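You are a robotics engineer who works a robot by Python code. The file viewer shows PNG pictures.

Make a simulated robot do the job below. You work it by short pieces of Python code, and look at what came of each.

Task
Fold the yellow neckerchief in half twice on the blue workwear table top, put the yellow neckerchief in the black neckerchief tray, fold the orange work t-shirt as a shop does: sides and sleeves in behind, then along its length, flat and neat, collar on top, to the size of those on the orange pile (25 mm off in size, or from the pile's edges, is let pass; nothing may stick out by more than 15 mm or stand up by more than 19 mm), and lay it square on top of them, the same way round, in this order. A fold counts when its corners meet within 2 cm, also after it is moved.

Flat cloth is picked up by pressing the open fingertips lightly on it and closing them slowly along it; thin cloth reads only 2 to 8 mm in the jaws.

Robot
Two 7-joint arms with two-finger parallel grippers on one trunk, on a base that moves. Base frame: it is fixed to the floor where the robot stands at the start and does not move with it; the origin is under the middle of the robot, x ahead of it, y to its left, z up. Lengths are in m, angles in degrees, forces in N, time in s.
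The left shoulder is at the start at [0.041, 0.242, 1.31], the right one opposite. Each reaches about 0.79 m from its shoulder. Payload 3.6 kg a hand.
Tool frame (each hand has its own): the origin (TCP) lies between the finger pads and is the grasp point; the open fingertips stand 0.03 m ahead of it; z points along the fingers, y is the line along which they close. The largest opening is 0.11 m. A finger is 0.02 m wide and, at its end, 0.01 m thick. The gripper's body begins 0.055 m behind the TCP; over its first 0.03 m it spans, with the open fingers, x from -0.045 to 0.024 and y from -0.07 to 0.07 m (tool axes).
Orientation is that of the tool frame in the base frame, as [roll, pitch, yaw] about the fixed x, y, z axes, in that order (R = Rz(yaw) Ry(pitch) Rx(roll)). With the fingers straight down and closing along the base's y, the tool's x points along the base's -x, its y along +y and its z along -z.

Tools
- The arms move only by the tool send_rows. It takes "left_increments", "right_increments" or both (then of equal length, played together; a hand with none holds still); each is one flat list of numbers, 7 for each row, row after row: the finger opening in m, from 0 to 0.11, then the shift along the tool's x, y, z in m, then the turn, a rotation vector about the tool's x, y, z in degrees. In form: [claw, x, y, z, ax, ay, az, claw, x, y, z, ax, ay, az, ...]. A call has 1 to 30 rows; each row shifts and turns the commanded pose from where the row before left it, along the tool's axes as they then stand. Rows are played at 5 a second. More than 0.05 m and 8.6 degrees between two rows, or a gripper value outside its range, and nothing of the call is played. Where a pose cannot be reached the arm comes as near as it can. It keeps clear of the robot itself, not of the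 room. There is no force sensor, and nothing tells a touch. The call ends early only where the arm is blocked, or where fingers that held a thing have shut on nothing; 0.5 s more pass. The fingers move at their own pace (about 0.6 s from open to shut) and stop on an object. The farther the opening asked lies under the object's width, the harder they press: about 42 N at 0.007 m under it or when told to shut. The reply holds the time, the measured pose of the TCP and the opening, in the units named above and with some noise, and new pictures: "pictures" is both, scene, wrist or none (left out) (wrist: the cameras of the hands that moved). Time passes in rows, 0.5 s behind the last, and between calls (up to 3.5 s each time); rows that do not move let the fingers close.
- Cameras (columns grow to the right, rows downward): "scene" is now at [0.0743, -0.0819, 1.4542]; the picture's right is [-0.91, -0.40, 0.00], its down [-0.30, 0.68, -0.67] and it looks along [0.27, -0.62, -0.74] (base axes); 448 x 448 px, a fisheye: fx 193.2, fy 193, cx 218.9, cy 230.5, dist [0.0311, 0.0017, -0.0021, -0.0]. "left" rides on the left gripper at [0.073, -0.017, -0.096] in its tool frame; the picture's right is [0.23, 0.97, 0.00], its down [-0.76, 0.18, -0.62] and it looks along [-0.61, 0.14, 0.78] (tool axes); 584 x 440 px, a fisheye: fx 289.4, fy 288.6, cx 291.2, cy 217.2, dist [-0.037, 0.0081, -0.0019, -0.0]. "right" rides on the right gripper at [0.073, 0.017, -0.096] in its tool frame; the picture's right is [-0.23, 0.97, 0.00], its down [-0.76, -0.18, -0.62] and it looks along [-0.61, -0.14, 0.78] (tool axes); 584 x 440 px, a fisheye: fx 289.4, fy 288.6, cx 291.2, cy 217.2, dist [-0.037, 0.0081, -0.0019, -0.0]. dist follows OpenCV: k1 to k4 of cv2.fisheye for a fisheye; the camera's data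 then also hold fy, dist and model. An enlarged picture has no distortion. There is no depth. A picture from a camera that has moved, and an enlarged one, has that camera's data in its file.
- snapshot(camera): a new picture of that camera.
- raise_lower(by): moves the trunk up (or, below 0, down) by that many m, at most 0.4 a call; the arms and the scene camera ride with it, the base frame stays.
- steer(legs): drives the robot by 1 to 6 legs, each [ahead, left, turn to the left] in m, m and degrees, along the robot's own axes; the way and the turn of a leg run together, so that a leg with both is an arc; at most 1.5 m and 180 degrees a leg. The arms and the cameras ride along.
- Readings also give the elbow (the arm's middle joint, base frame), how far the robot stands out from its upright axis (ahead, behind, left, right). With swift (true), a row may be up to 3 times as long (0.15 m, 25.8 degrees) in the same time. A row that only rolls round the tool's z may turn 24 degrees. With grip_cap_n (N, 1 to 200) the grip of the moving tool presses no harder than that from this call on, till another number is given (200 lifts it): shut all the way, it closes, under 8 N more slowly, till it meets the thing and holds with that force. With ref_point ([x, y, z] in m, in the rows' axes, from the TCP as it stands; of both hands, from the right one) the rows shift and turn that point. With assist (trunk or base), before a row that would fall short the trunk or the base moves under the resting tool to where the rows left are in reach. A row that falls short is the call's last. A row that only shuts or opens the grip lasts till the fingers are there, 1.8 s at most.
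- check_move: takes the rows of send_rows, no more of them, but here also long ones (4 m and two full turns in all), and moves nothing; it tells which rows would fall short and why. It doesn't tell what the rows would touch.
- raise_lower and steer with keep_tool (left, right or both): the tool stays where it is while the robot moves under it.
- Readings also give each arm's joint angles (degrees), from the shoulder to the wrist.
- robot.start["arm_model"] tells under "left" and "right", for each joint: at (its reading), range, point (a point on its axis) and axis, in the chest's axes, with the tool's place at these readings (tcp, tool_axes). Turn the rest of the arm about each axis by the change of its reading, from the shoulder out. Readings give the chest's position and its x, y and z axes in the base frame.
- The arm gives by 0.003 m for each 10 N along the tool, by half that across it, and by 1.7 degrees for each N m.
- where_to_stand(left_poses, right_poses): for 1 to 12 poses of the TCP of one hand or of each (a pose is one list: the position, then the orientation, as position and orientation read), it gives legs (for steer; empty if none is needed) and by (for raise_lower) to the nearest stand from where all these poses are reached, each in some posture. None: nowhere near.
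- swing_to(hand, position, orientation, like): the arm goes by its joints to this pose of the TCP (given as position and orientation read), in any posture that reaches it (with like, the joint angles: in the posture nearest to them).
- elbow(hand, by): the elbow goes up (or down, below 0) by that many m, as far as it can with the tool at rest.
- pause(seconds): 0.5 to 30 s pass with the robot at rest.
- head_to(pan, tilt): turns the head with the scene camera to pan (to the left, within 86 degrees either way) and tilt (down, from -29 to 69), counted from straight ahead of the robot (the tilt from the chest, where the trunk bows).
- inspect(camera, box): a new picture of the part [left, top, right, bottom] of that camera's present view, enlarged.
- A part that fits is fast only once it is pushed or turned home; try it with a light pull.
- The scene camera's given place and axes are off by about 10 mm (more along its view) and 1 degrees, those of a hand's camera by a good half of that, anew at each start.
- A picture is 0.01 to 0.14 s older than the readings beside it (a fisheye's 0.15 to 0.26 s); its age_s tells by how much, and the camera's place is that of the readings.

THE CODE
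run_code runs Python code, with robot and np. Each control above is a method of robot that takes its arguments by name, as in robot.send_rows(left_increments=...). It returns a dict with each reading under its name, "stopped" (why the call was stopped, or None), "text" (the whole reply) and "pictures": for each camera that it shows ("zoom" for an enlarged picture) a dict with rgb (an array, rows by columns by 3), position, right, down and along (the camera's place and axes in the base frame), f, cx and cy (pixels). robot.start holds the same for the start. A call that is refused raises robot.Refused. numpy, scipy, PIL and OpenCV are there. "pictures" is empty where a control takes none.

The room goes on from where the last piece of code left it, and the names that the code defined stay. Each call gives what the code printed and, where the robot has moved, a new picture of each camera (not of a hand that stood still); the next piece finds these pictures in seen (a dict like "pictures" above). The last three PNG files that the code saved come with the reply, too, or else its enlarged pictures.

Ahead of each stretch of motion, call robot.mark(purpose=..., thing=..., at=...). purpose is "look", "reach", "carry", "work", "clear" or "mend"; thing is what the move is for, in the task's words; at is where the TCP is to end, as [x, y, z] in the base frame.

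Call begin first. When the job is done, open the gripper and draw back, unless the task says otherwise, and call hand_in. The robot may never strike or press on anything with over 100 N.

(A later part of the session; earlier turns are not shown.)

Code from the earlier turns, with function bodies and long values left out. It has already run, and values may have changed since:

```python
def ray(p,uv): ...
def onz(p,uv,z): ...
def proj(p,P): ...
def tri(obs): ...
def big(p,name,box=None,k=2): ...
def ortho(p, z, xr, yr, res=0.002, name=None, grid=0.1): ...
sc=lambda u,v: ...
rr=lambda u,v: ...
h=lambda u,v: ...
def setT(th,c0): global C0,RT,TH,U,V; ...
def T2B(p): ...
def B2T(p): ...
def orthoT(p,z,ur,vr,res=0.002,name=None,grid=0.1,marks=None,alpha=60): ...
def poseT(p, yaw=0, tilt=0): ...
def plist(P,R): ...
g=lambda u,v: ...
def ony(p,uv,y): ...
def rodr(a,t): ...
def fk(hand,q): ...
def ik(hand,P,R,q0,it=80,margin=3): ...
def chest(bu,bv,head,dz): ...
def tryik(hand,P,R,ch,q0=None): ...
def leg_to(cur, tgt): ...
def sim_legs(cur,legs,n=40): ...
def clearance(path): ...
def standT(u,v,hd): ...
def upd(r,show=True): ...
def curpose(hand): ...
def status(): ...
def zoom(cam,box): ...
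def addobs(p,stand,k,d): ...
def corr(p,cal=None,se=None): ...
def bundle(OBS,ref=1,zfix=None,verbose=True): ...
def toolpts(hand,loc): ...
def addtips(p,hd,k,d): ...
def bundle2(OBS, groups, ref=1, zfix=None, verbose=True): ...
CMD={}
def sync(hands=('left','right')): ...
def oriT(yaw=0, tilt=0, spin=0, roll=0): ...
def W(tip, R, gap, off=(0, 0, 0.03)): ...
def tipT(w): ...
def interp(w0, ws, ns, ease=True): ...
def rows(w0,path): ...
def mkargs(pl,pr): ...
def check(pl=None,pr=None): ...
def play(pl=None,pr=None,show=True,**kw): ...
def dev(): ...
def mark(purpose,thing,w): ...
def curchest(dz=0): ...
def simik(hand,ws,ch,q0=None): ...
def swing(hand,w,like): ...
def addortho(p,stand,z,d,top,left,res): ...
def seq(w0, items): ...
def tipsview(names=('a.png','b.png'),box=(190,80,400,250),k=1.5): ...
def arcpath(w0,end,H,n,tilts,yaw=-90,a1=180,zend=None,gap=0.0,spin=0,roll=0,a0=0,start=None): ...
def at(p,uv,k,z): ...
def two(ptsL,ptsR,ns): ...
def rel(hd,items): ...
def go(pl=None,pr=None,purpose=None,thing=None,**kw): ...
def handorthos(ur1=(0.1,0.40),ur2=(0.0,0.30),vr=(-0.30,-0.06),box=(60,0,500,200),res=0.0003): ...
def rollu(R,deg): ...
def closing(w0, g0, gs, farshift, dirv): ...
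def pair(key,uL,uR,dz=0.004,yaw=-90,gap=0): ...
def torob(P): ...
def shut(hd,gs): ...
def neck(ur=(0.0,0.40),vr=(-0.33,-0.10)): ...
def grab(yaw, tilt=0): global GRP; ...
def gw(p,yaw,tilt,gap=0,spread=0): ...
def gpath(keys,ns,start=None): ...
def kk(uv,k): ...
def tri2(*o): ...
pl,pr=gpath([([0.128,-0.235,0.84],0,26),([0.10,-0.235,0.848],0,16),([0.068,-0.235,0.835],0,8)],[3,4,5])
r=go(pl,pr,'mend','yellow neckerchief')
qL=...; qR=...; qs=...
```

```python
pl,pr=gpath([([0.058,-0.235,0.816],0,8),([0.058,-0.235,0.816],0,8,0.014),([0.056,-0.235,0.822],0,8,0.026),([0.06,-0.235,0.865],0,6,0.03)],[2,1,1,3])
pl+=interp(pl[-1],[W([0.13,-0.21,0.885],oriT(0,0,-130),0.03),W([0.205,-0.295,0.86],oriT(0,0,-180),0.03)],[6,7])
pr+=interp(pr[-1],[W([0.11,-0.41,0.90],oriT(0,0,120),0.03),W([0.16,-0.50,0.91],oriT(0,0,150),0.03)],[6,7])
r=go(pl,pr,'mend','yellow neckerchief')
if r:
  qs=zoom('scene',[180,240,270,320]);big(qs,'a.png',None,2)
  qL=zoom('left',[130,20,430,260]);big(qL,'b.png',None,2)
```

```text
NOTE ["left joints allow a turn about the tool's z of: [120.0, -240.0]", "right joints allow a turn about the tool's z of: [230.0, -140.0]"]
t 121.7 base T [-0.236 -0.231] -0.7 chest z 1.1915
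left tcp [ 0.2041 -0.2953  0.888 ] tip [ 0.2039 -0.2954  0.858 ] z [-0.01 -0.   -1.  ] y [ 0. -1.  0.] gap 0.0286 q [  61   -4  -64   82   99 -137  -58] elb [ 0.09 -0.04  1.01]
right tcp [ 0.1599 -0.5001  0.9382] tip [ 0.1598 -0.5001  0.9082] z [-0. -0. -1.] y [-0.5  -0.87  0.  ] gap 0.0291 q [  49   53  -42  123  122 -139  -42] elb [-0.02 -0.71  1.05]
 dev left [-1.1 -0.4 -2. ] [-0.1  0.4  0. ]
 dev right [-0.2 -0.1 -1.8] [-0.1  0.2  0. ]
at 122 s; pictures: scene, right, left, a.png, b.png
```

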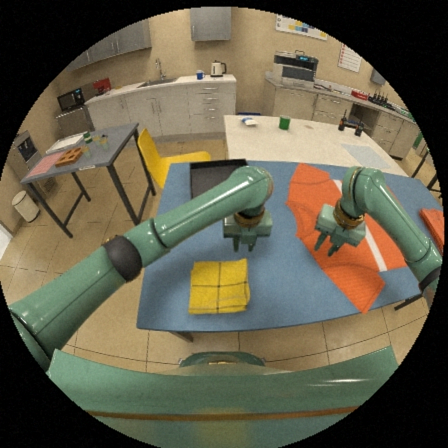

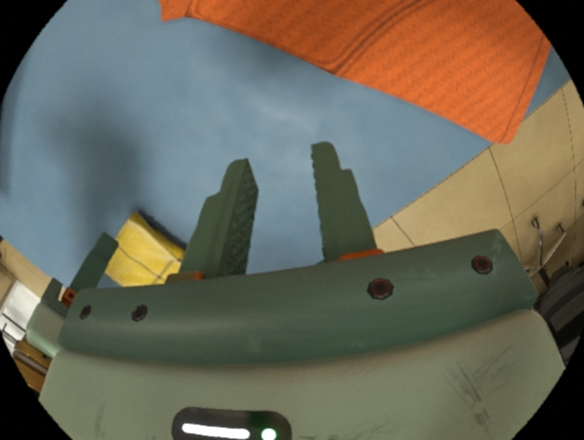

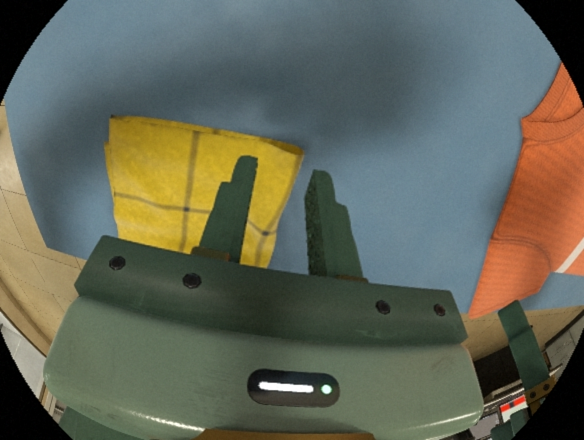

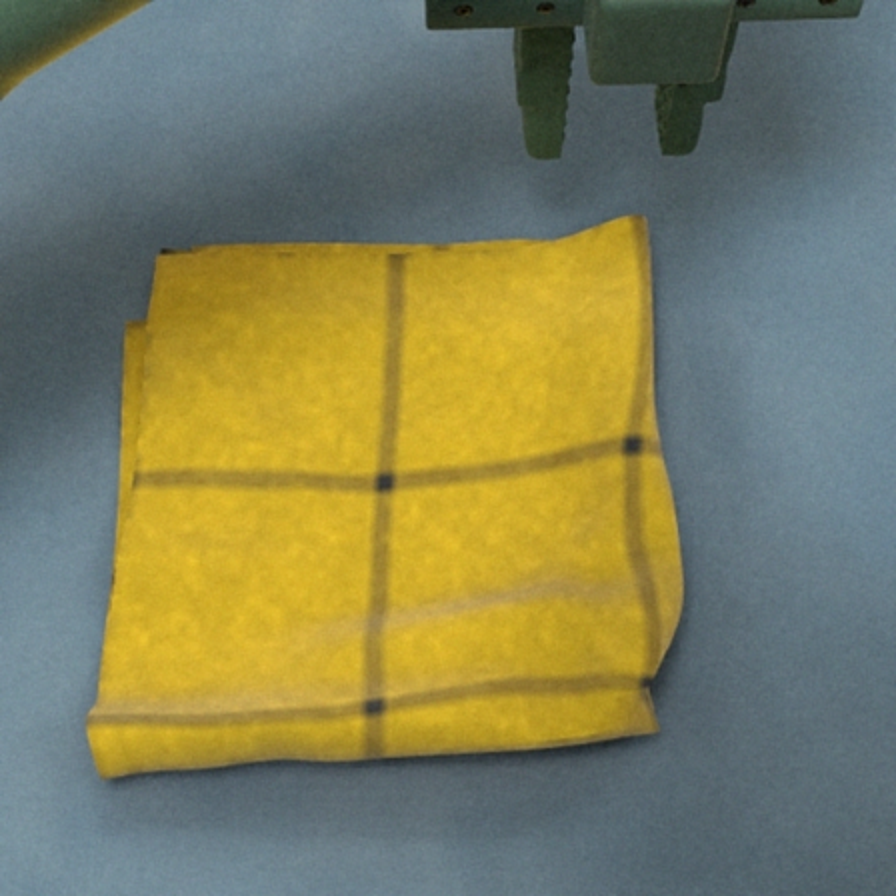

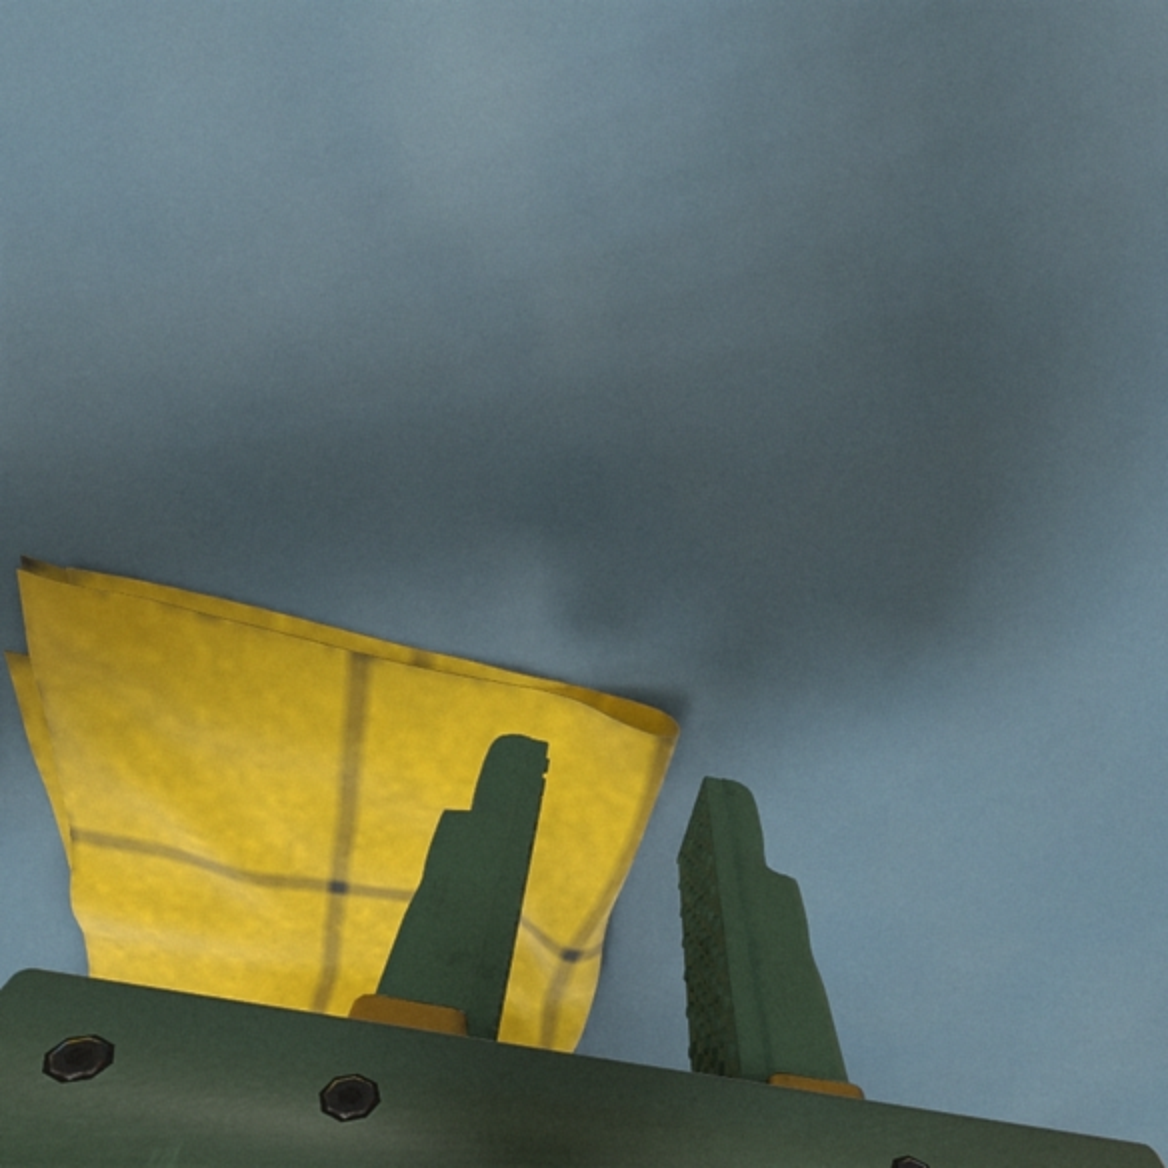

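```python
print(tri2((qs,(634,217),2),(qL,(664,735),2)),tri2((qs,(633,444),2),(qL,(570,955),2)),tri2((qs,(385,483),2),(qL,(340,887),2)))
for z_ in(0.808,0.813,0.818): print(z_,at(qL,(680,728),2,z_),at(qL,(655,790),2,z_),at(qL,(664,735),2,z_),at(qL,(575,702),2,z_))
qR=zoom('right',[85,195,200,300]);big(qR,'a.png',None,1.5)
```

```text
(array([ 0.2001, -0.307 ,  0.8147]), array([0.0009, 0.0009])) (array([ 0.1244, -0.2985,  0.8156]), array([0.0005, 0.0005])) (array([ 0.1201, -0.2262,  0.799 ]), array([0.0012, 0.0012]))
0.808 [ 0.1996 -0.3123  0.808 ] [ 0.1808 -0.3107  0.808 ] [ 0.1968 -0.3089  0.808 ] [ 0.2001 -0.2855  0.808 ]
0.813 [ 0.2019 -0.3115  0.813 ] [ 0.1837 -0.3099  0.813 ] [ 0.1992 -0.3082  0.813 ] [ 0.2024 -0.2854  0.813 ]
0.818 [ 0.2042 -0.3107  0.818 ] [ 0.1865 -0.3091  0.818 ] [ 0.2016 -0.3074  0.818 ] [ 0.2047 -0.2853  0.818 ]
at 122 s; pictures: a.png
```

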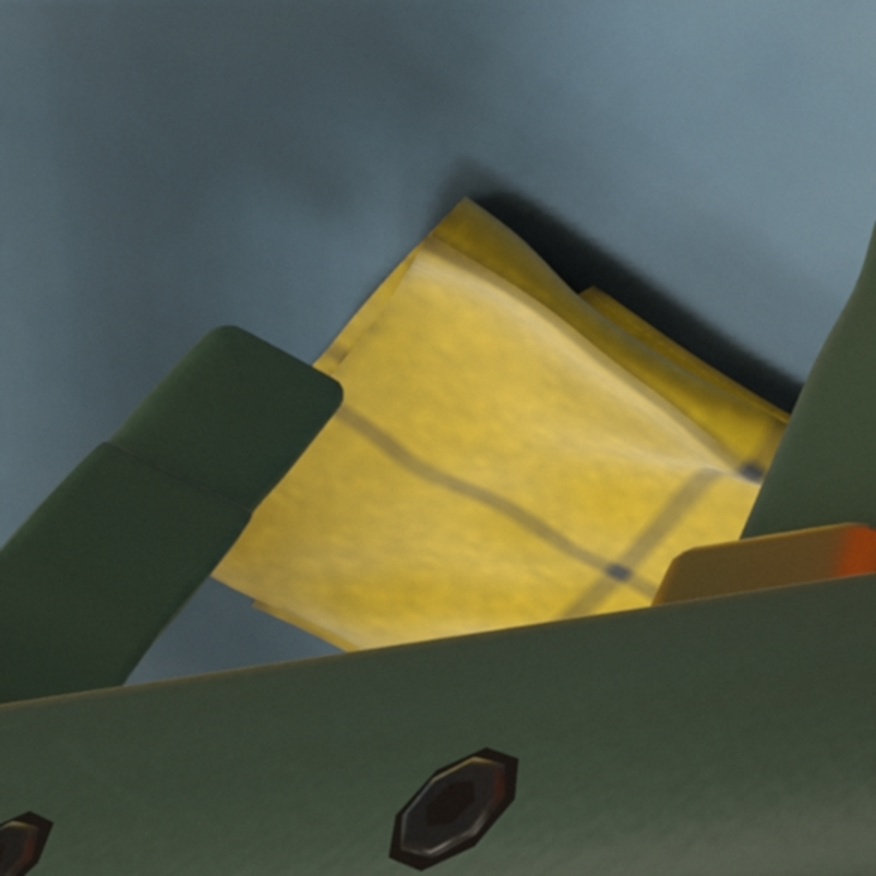

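```python
sync()
R180=oriT(0,0,-180)
pl=interp(CMD['left'],[W([0.186,-0.3015,0.825],R180,0.025),W([0.186,-0.3015,0.803],R180,0.025)],[2,3])
pl+=closing(pl[-1],0.025,[0.025,0.021,0.017,0.013,0.009,0.005,0,0],0.004,(0,-1,0))
r=go(pl,None,'mend','yellow neckerchief')
qL=zoom('left',[110,60,400,260]);big(qL,'b.png',None,2)
```

```text
NOTE ["left joints allow a turn about the tool's z of: [100.0, -240.0]"]
t 124.3 base T [-0.2359 -0.2311] -0.7 chest z 1.1915
left tcp [ 0.1862 -0.3086  0.8333] tip [ 0.1862 -0.3086  0.8033] z [ 0.  0. -1.] y [-0. -1. -0.] gap 0.0021 q [  54   -6  -66   78   86 -128  -65] elb [ 0.07 -0.05  0.98]
right tcp [ 0.1599 -0.5003  0.938 ] tip [ 0.1598 -0.5003  0.908 ] z [-0. -0. -1.] y [-0.5  -0.87  0.  ] gap 0.0291 q [  49   53  -42  123  122 -139  -42] elb [-0.02 -0.71  1.05]
 dev left [0.2 0.4 0.3] [ 0.  -0.  -0.1]
 dev right [-0.  -0.2 -0.2] [-0.   0.  -0.1]
at 124 s; pictures: scene, left, b.png
```

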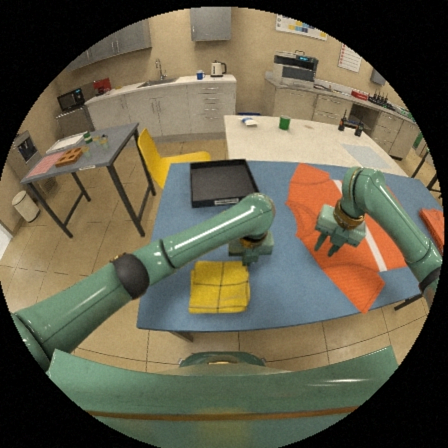

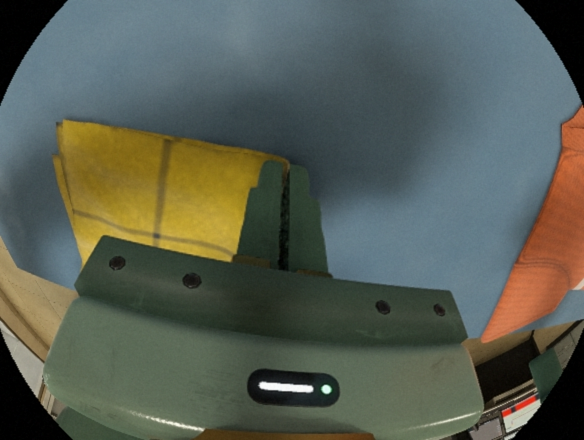

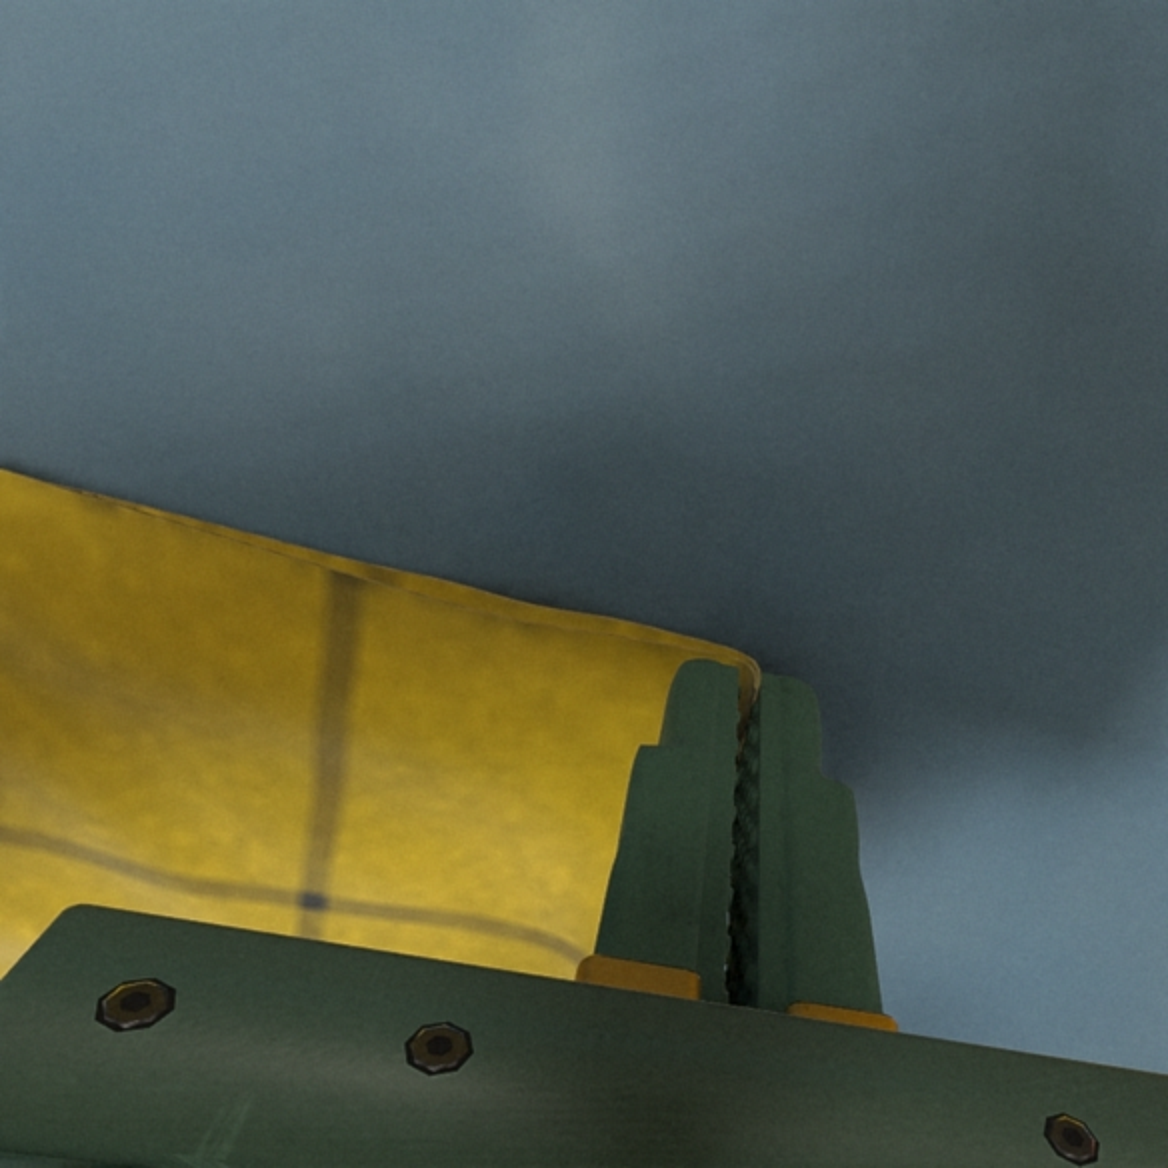

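```python
pl=interp(CMD['left'],[W([0.175,-0.295,0.86],oriT(0,0,-172),0),W([0.145,-0.235,0.905],oriT(0,0,-140),0),W([0.135,-0.14,0.91],oriT(0,0,-100),0)],[3,5,6])
pr=interp(CMD['right'],[W([0.19,-0.40,0.89],oriT(0,0,175),0.03)],[14])
r=go(pl,pr,'mend','yellow neckerchief')
if r:
  qs=zoom('scene',[165,225,280,325]);big(qs,'a.png',None,2.5)
  qR=zoom('right',[60,60,330,290]);big(qR,'b.png',None,2)
```

```text
NOTE ["left joints allow a turn about the tool's z of: [220.0, -150.0]", "right joints allow a turn about the tool's z of: [240.0, -130.0]"]
t 127.6 base T [-0.2359 -0.2311] -0.7 chest z 1.1907
left tcp [ 0.1351 -0.1395  0.9401] tip [ 0.1351 -0.1396  0.9101] z [ 0. -0. -1.] y [ 0.99 -0.17  0.  ] gap 0.002 q [  75   31  -77  123  118 -126   34] elb [0.1  0.14 1.08]
right tcp [ 0.1904 -0.3998  0.92  ] tip [ 0.1904 -0.3999  0.89  ] z [-0. -0. -1.] y [-0.09 -1.    0.  ] gap 0.0291 q [  58   36  -56  114  118 -140  -57] elb [ 0.04 -0.64  1.03]
 dev left [0.1 0.4 0.1] [-0.1 -0.1  0.3]
 dev right [0.4 0.1 0. ] [-0.2  0.   0. ]
at 128 s; pictures: scene, right, left, a.png, b.png
```

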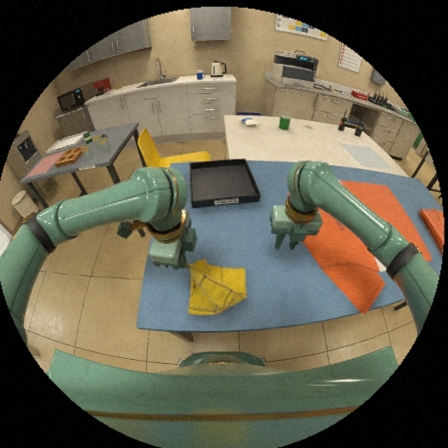

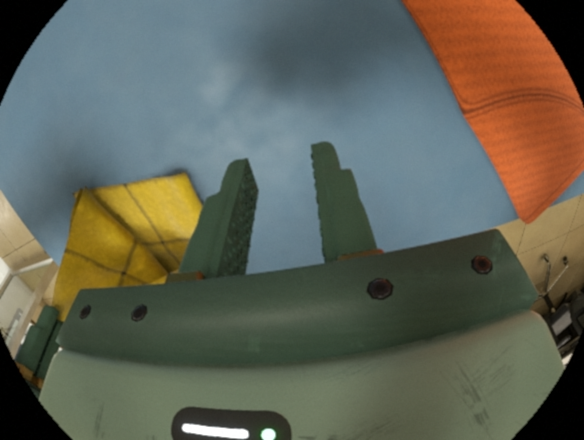

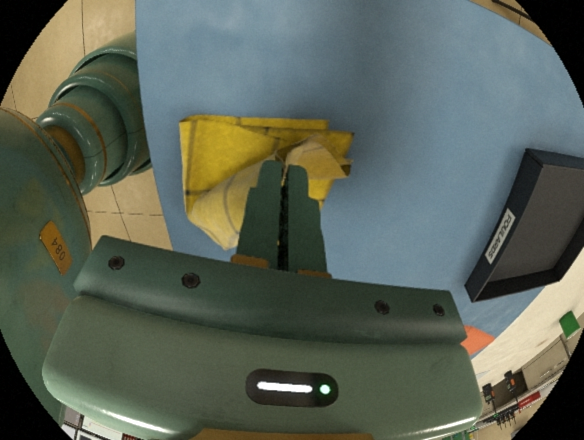

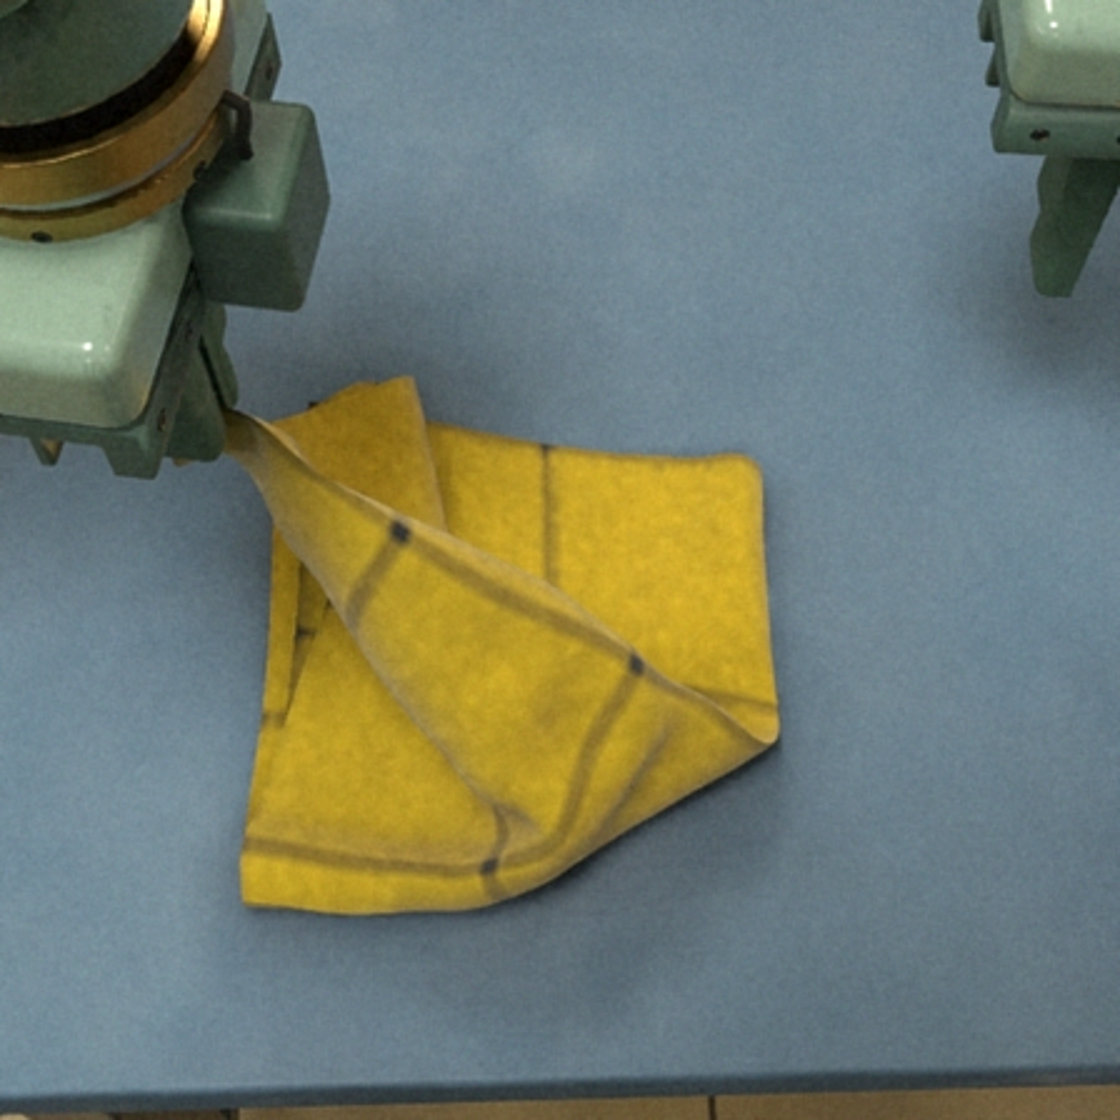

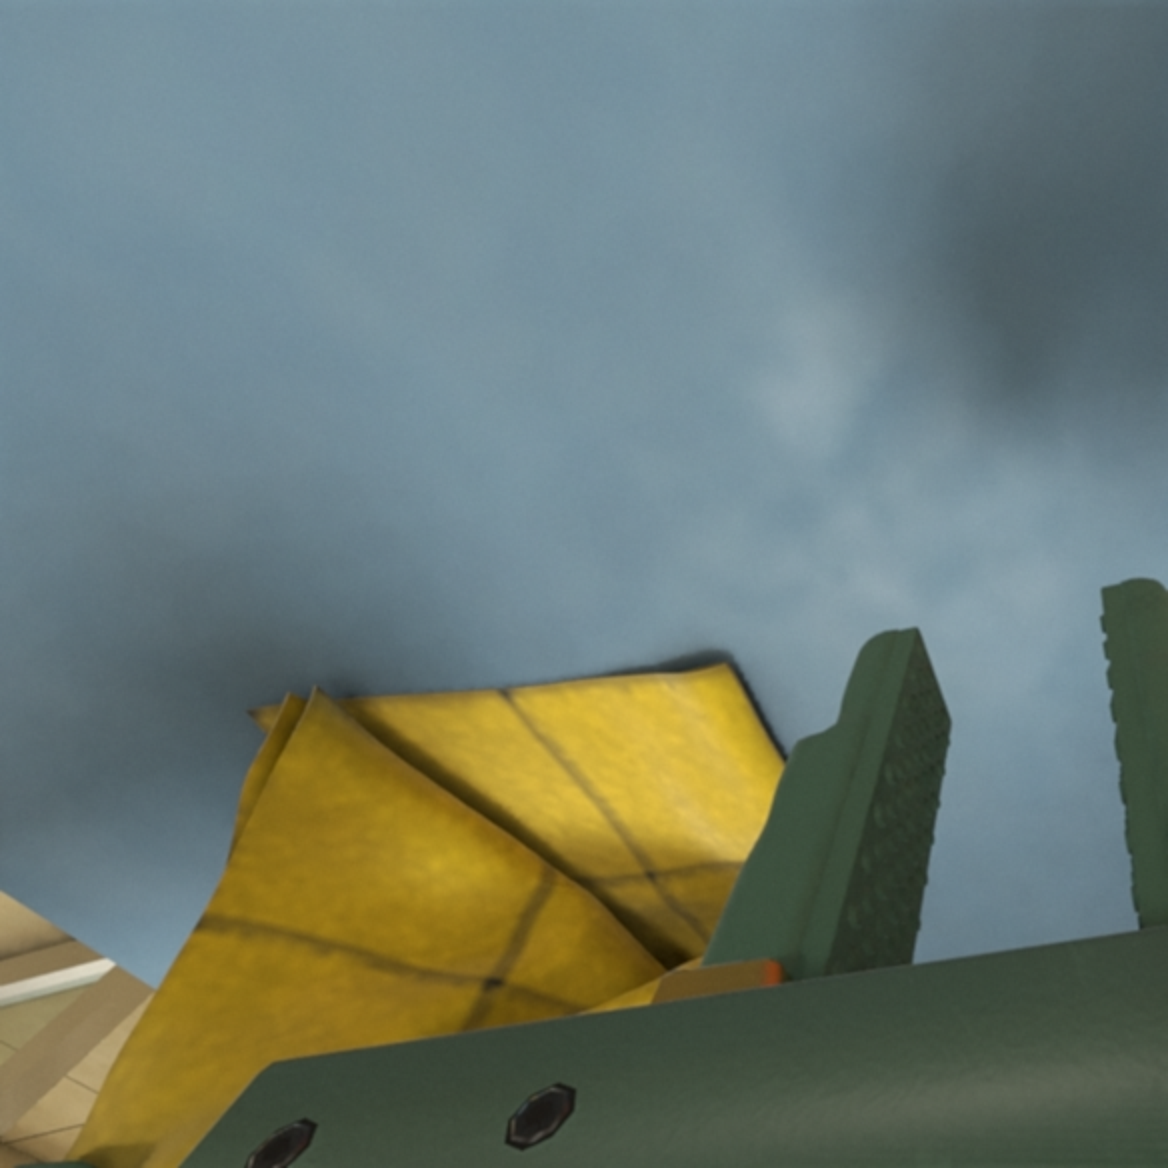

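```python
X,e=tri2((qs,(755,460),2.5),(qR,(728,664),2));print(X,e)
RR180=oriT(0,0,180)
pr=interp(CMD['right'],[W([X[0]-0.018,X[1]+0.010,0.832],RR180,0.026)],[6])
r=go(None,pr,'mend','yellow neckerchief')
if r:
  qR=zoom('right',[170,60,390,240]);big(qR,'b.png',None,2)
```

```text
[ 0.1722 -0.3028  0.805 ] [0.001 0.001]
NOTE ["right joints allow a turn about the tool's z of: [230.0, -120.0]"]
t 129.6 base T [-0.2359 -0.2311] -0.7 chest z 1.1902
left tcp [ 0.1349 -0.1401  0.9402] tip [ 0.135  -0.1401  0.9102] z [ 0. -0. -1.] y [ 0.99 -0.17  0.  ] gap 0.002 q [  75   31  -77  123  118 -126   34] elb [0.1  0.14 1.08]
right tcp [ 0.1551 -0.2921  0.8624] tip [ 0.1552 -0.2922  0.8324] z [ 0. -0. -1.] y [-0.01 -1.    0.  ] gap 0.026 q [  52   19  -64  110  104 -140  -54] elb [ 0.05 -0.55  0.98]
 dev left [-0.  -0.1  0.2] [-0.  -0.1  0.1]
 dev right [1.  0.6 0.4] [-0.1 -0.1 -0.3]
at 130 s; pictures: scene, right, b.png
```

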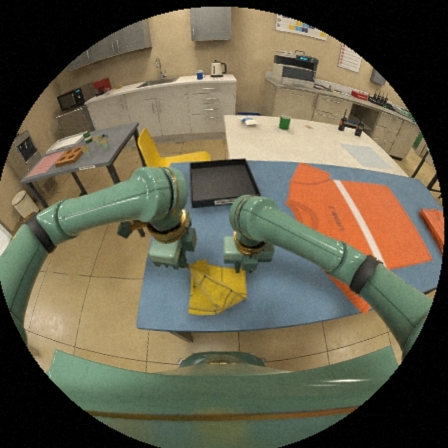

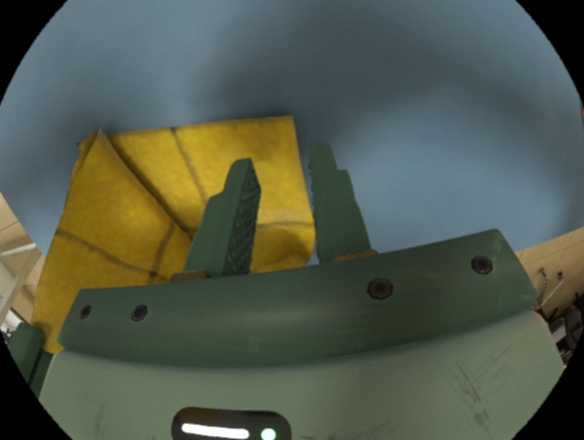

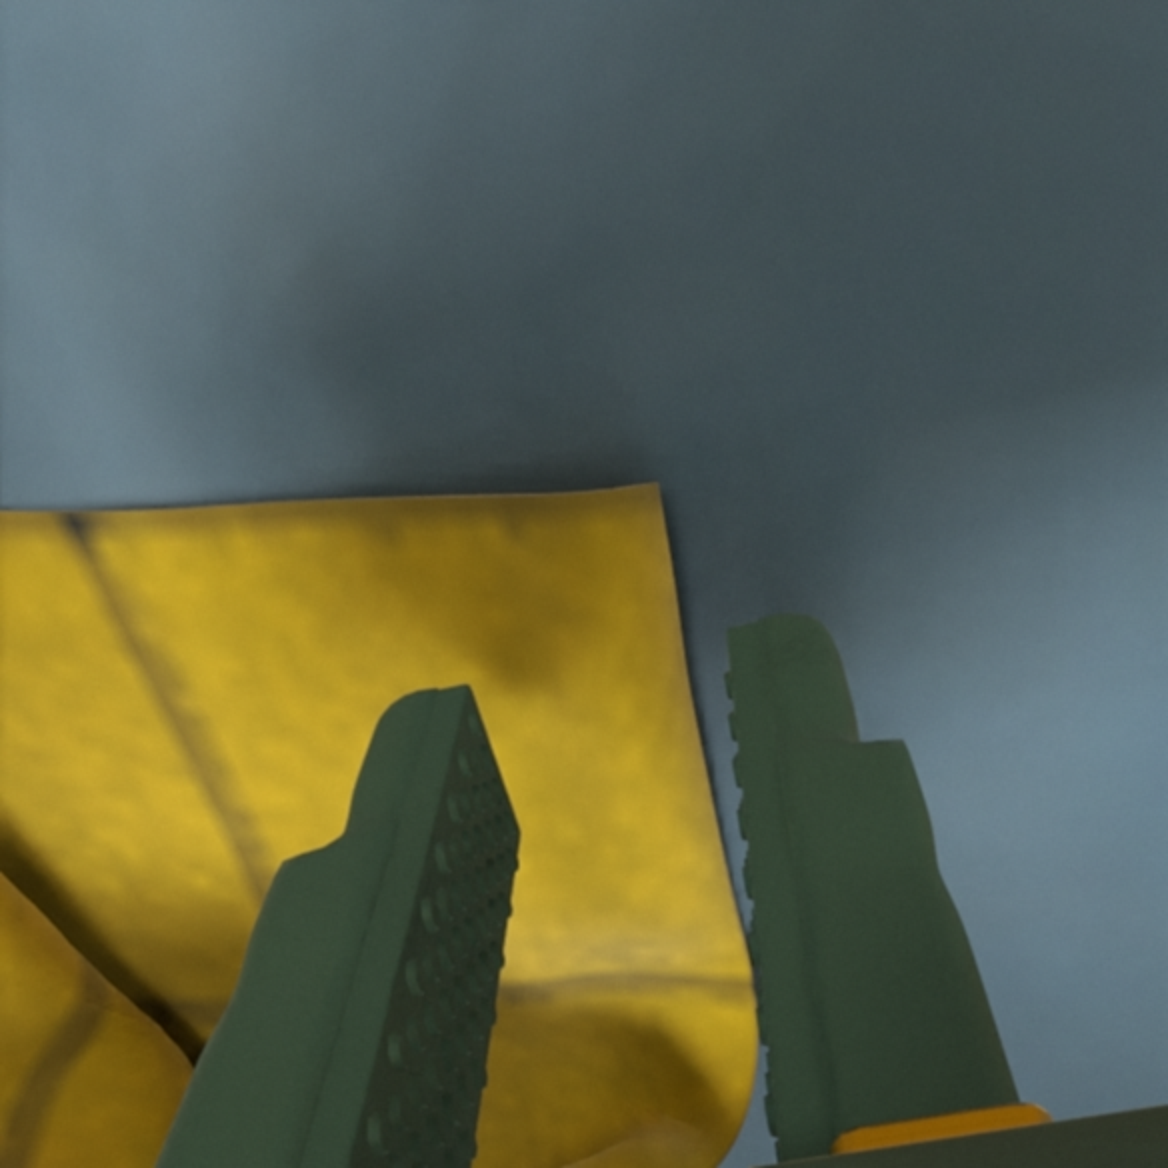

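```python
print(at(qR,(659,484),2,0.805),at(qR,(680,620),2,0.805),at(qR,(700,730),2,0.805))
va=at(qR,(680,620),2,0.805)[1]
pr=interp(CMD['right'],[W([0.155,va-0.0025+0.0095,0.8022],RR180,0.019)],[4])
pr+=closing(pr[-1],0.019,[0.019,0.015,0.011,0.006,0,0],0.005,(0,-1,0))
r=go(None,pr,'mend','yellow neckerchief')
qR=zoom('right',[120,60,340,240]);big(qR,'b.png',None,2)
```

```text
[ 0.1715 -0.3019  0.805 ] [ 0.1547 -0.3007  0.805 ] [ 0.1394 -0.3     0.805 ]
NOTE ["right joints allow a turn about the tool's z of: [230.0, -110.0]"]
t 137.2 base T [-0.2359 -0.2311] -0.7 chest z 1.1902
left tcp [ 0.1349 -0.1399  0.9402] tip [ 0.1349 -0.1399  0.9102] z [ 0. -0. -1.] y [ 0.99 -0.17  0.  ] gap 0.002 q [  75   31  -77  123  118 -126   34] elb [0.1  0.14 1.08]
right tcp [ 0.1555 -0.2963  0.8325] tip [ 0.1554 -0.2963  0.8025] z [-0. -0. -1.] y [ 0. -1. -0.] gap 0.0008 q [  47   19  -62  107   96 -136  -61] elb [ 0.03 -0.55  0.96]
 dev left [-0.1  0.1  0.2] [-0.  -0.1  0.1]
 dev right [0.4 0.9 0.3] [-0.   0.1  0.2]
at 137 s; pictures: scene, right, b.png
```

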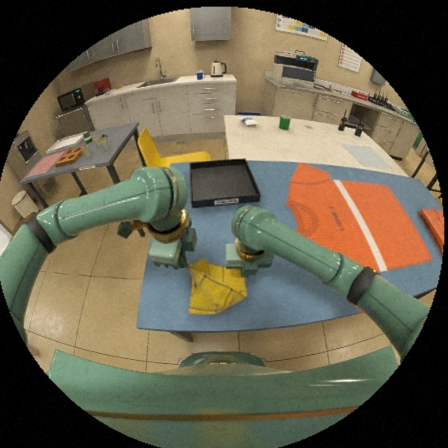

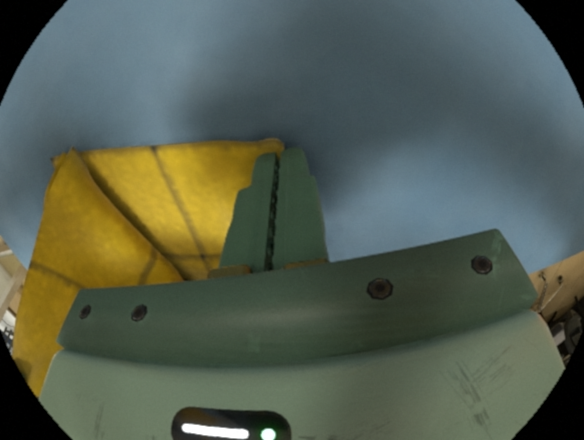

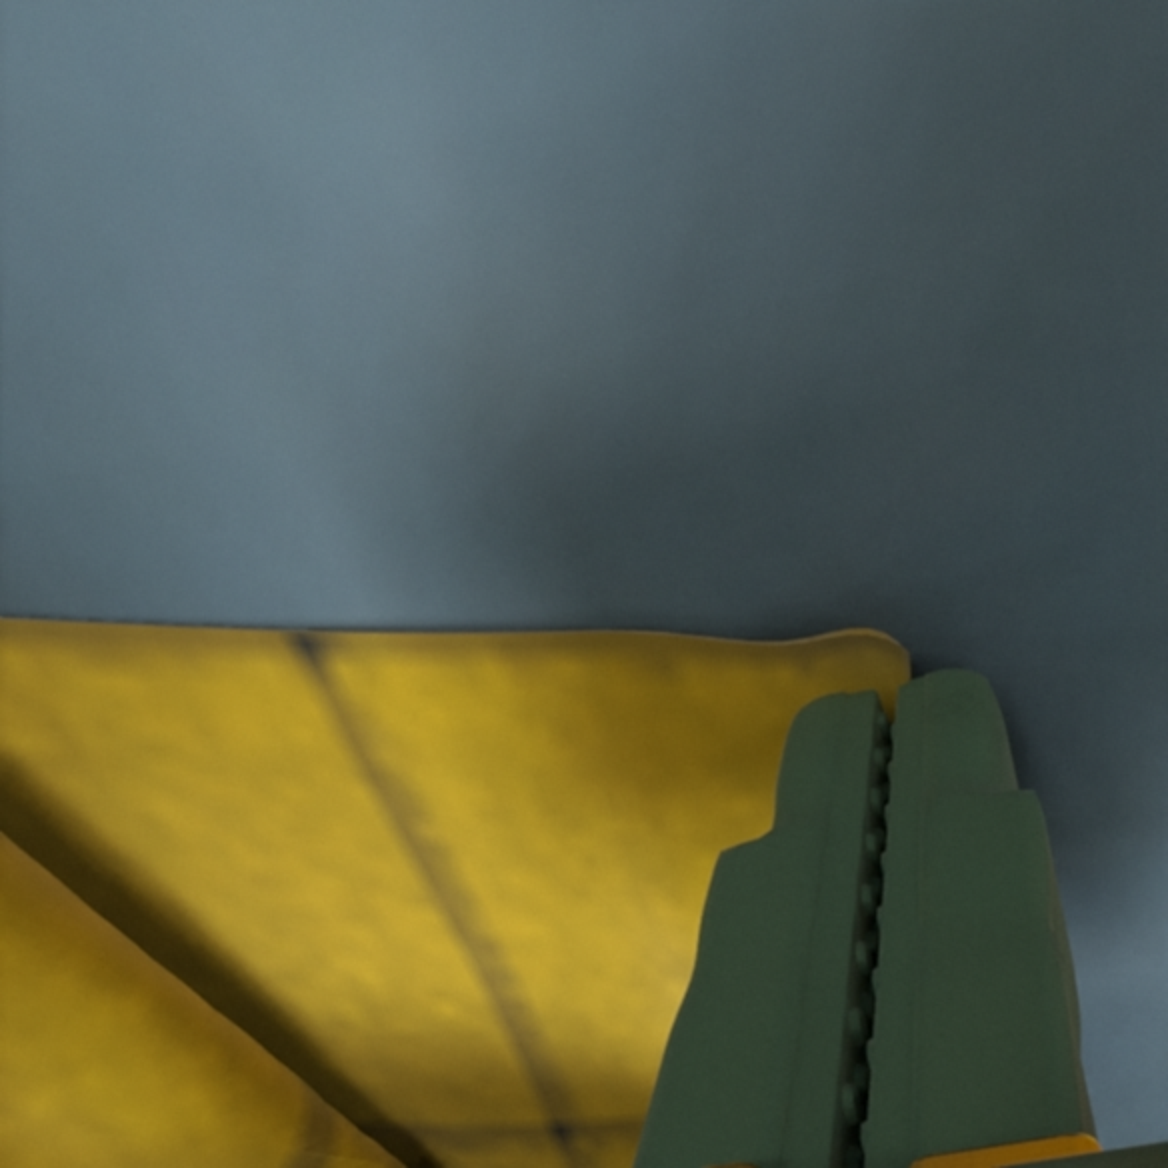

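```python
Lw=[W([0.14,-0.135,0.925],oriT(0,0,-97),0),W([0.18,-0.11,0.97],oriT(0,0,-92),0),W([0.22,-0.089,0.995],oriT(0,0,-90),0)]
Rw=[W([0.16,-0.31,0.85],oriT(0,0,165),0),W([0.19,-0.345,0.95],oriT(0,0,120),0),W([0.22,-0.373,0.999],oriT(0,0,90),0)]
pl,pr=two(Lw,Rw,[4,7,6])
r=go(pl,pr,'mend','yellow neckerchief')
if r:
  p=zoom('scene',[130,170,310,300]);big(p,'c.png',None,2.5)
  tipsview(box=(190,20,390,220),k=1.5);
```

```text
NOTE ["left joints allow a turn about the tool's z of: [220.0, -190.0]", "right joints allow a turn about the tool's z of: [190.0, -220.0]"]
t 141.1 base T [-0.2359 -0.2311] -0.7 chest z 1.1908
left tcp [ 0.2192 -0.0889  1.025 ] tip [ 0.2192 -0.0889  0.995 ] z [ 0. -0. -1.] y [ 1. -0.  0.] gap 0.002 q [  88   36  -73  109  133 -130   29] elb [0.11 0.17 1.15]
right tcp [ 0.2206 -0.3729  1.029 ] tip [ 0.2207 -0.3728  0.999 ] z [ 0.  0. -1.] y [-1. -0. -0.] gap 0.0008 q [  90   35  -74  107  133 -128   26] elb [ 0.1  -0.63  1.16]
 dev left [-0.8  0.1  0. ] [ 0.  -0.1 -0. ]
 dev right [0.7 0.2 0. ] [ 0.2 -0.1  0.1]
at 142 s; pictures: scene, right, left, c.png, a.png, b.png
```

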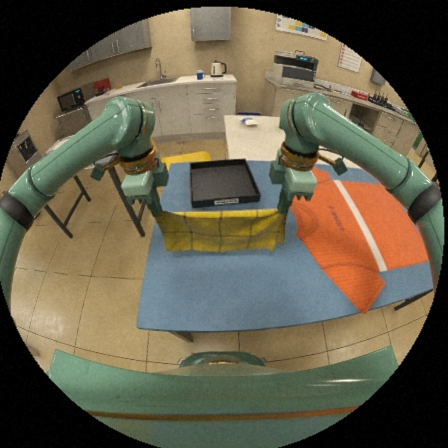

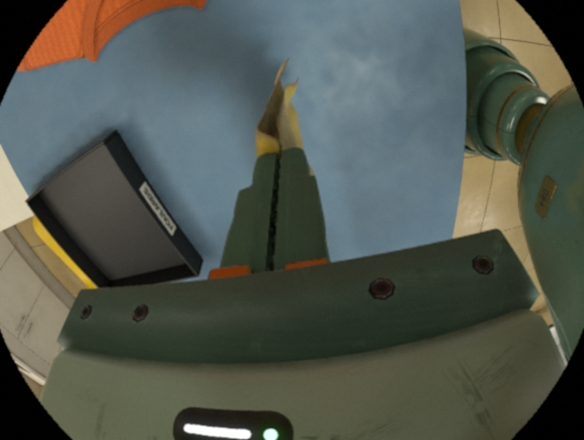

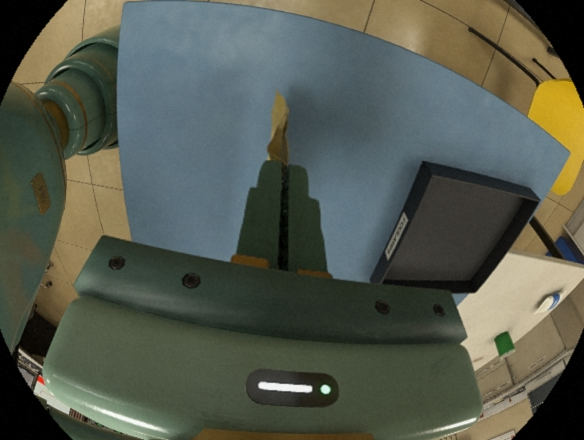

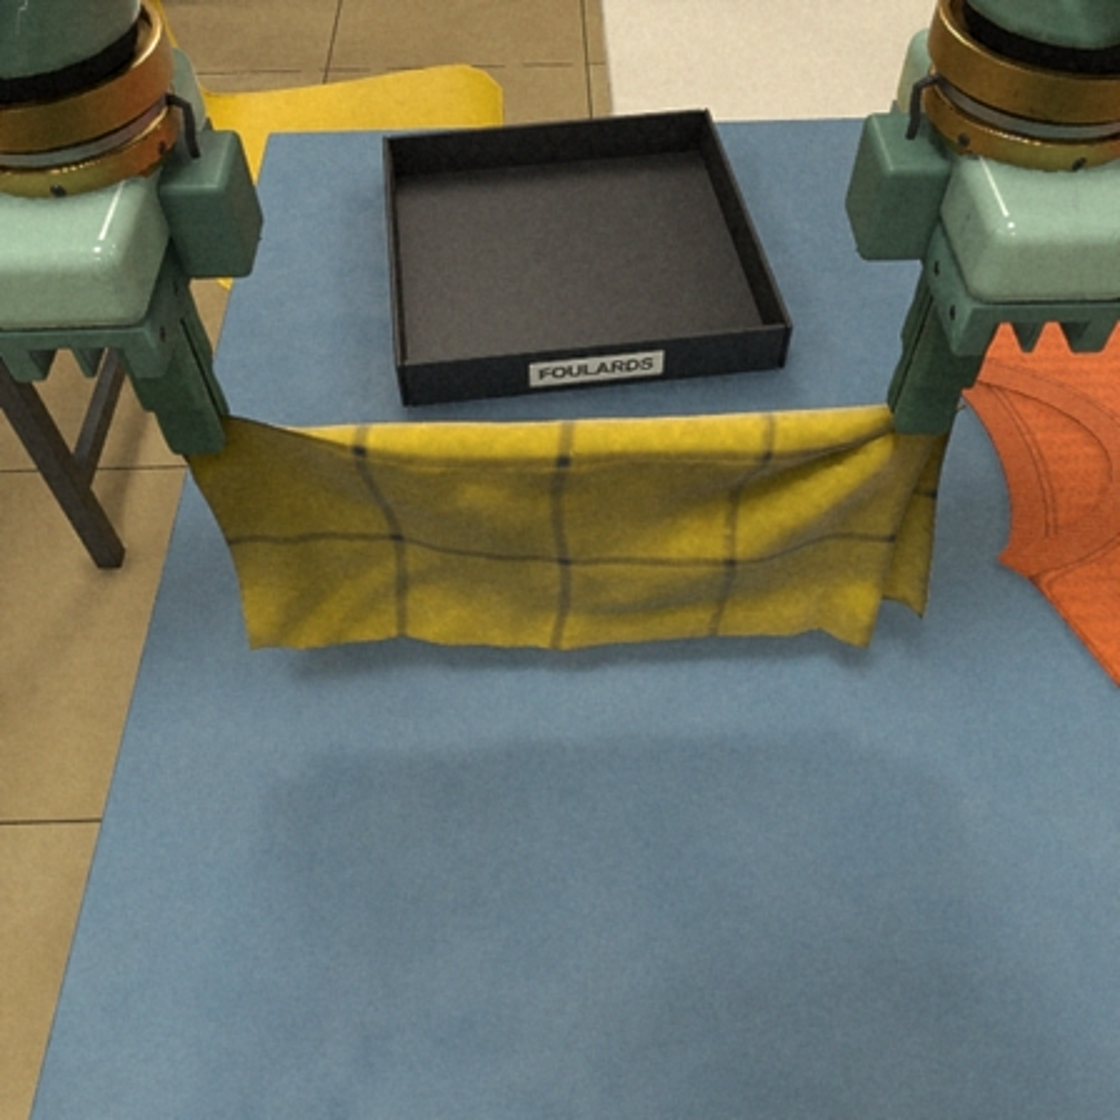

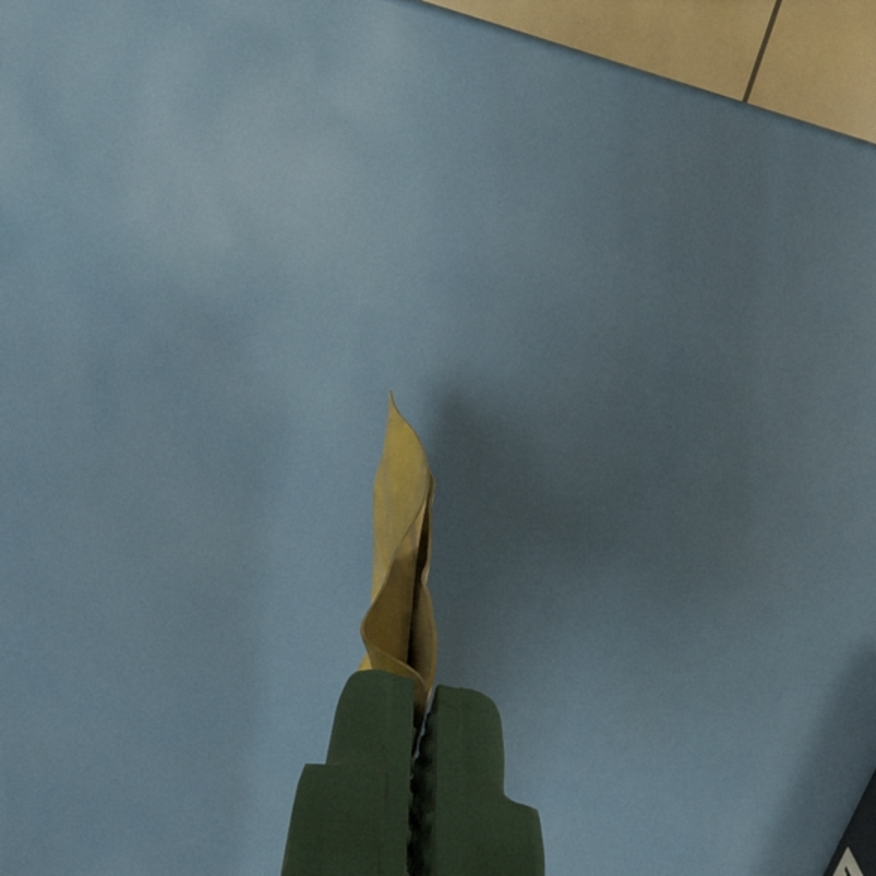

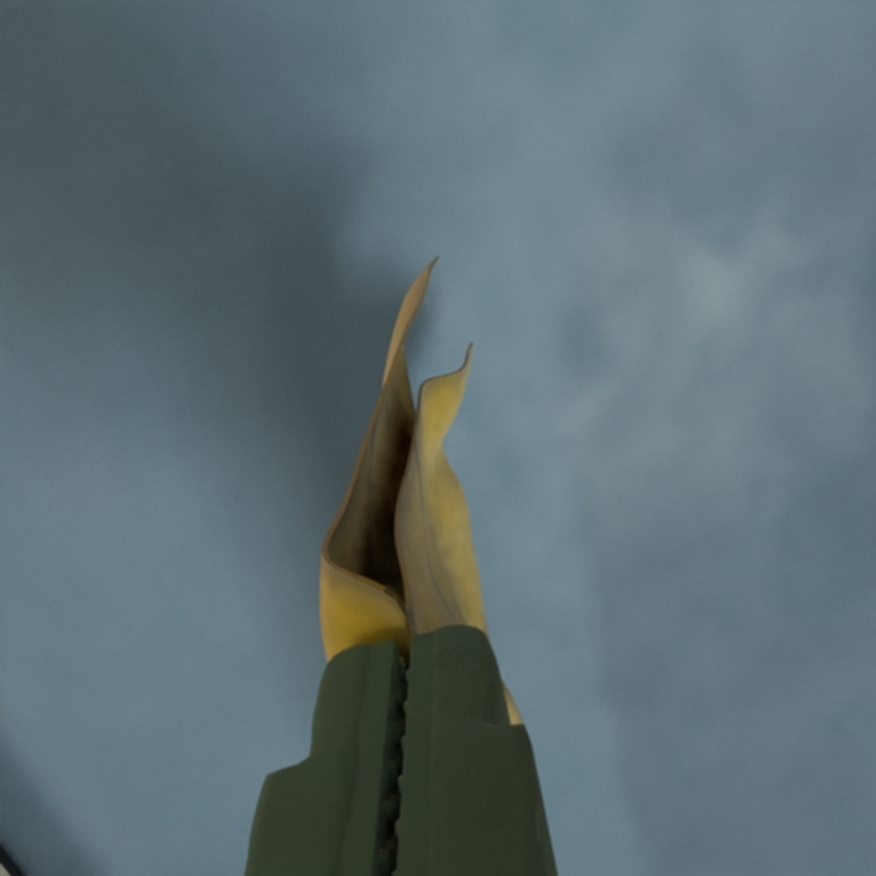

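```python
m=grab(0);print(m)
pl,pr=gpath([([0.105,-0.262,0.968],0,0)],[6]);pl+=[pl[-1]];pr+=[pr[-1]]
a,b_=gpath([([0.145,-0.262,0.941],0,-3),([0.185,-0.262,0.903],0,-8),([0.247,-0.262,0.847],0,-14),([0.292,-0.262,0.809],0,-18)],[3,3,4,4],(pl[-1],pr[-1]))
r=go(pl+a,pr+b_,'work','yellow neckerchief')
def neck2(box=(155,215,305,300),ur=(0.08,0.34),vr=(-0.46,-0.06)):
  p=zoom('scene',box);orthoT([corr(p)],0.798,ur,vr,0.00035,'c.png',grid=0.05);return p
if r:
  p=neck2()
  pL=zoom('left',[90,50,340,250]);pR=zoom('right',[240,30,490,230]);big(pL,'a.png',None,2);big(pR,'b.png',None,2)
```

```text
[ 0.22  -0.231  0.997]
NOTE ["left joints allow a turn about the tool's z of: [170.0, -190.0]", "right joints allow a turn about the tool's z of: [210.0, -170.0]"]
t 147.1 base T [-0.2359 -0.2311] -0.7 chest z 1.1906
left tcp [ 0.3004 -0.1195  0.836 ] tip [ 0.2912 -0.1196  0.8075] z [-0.31 -0.   -0.95] y [ 0.95  0.   -0.31] gap 0.002 q [  70   11  -67   52  113 -124   -8] elb [0.12 0.04 1.05]
right tcp [ 0.3024 -0.4032  0.8402] tip [ 0.293  -0.4033  0.8117] z [-0.31 -0.   -0.95] y [-0.95  0.    0.31] gap 0.0008 q [  72   17  -69   54  115 -125  -12] elb [ 0.11 -0.54  1.06]
 dev left [-0.2  0.4  0.4] [-0.2 -0.   0.1]
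 dev right [0.4 0.7 0.8] [-0.2  0.1 -0.1]
at 147 s; pictures: scene, right, left, c.png, a.png, b.png
```

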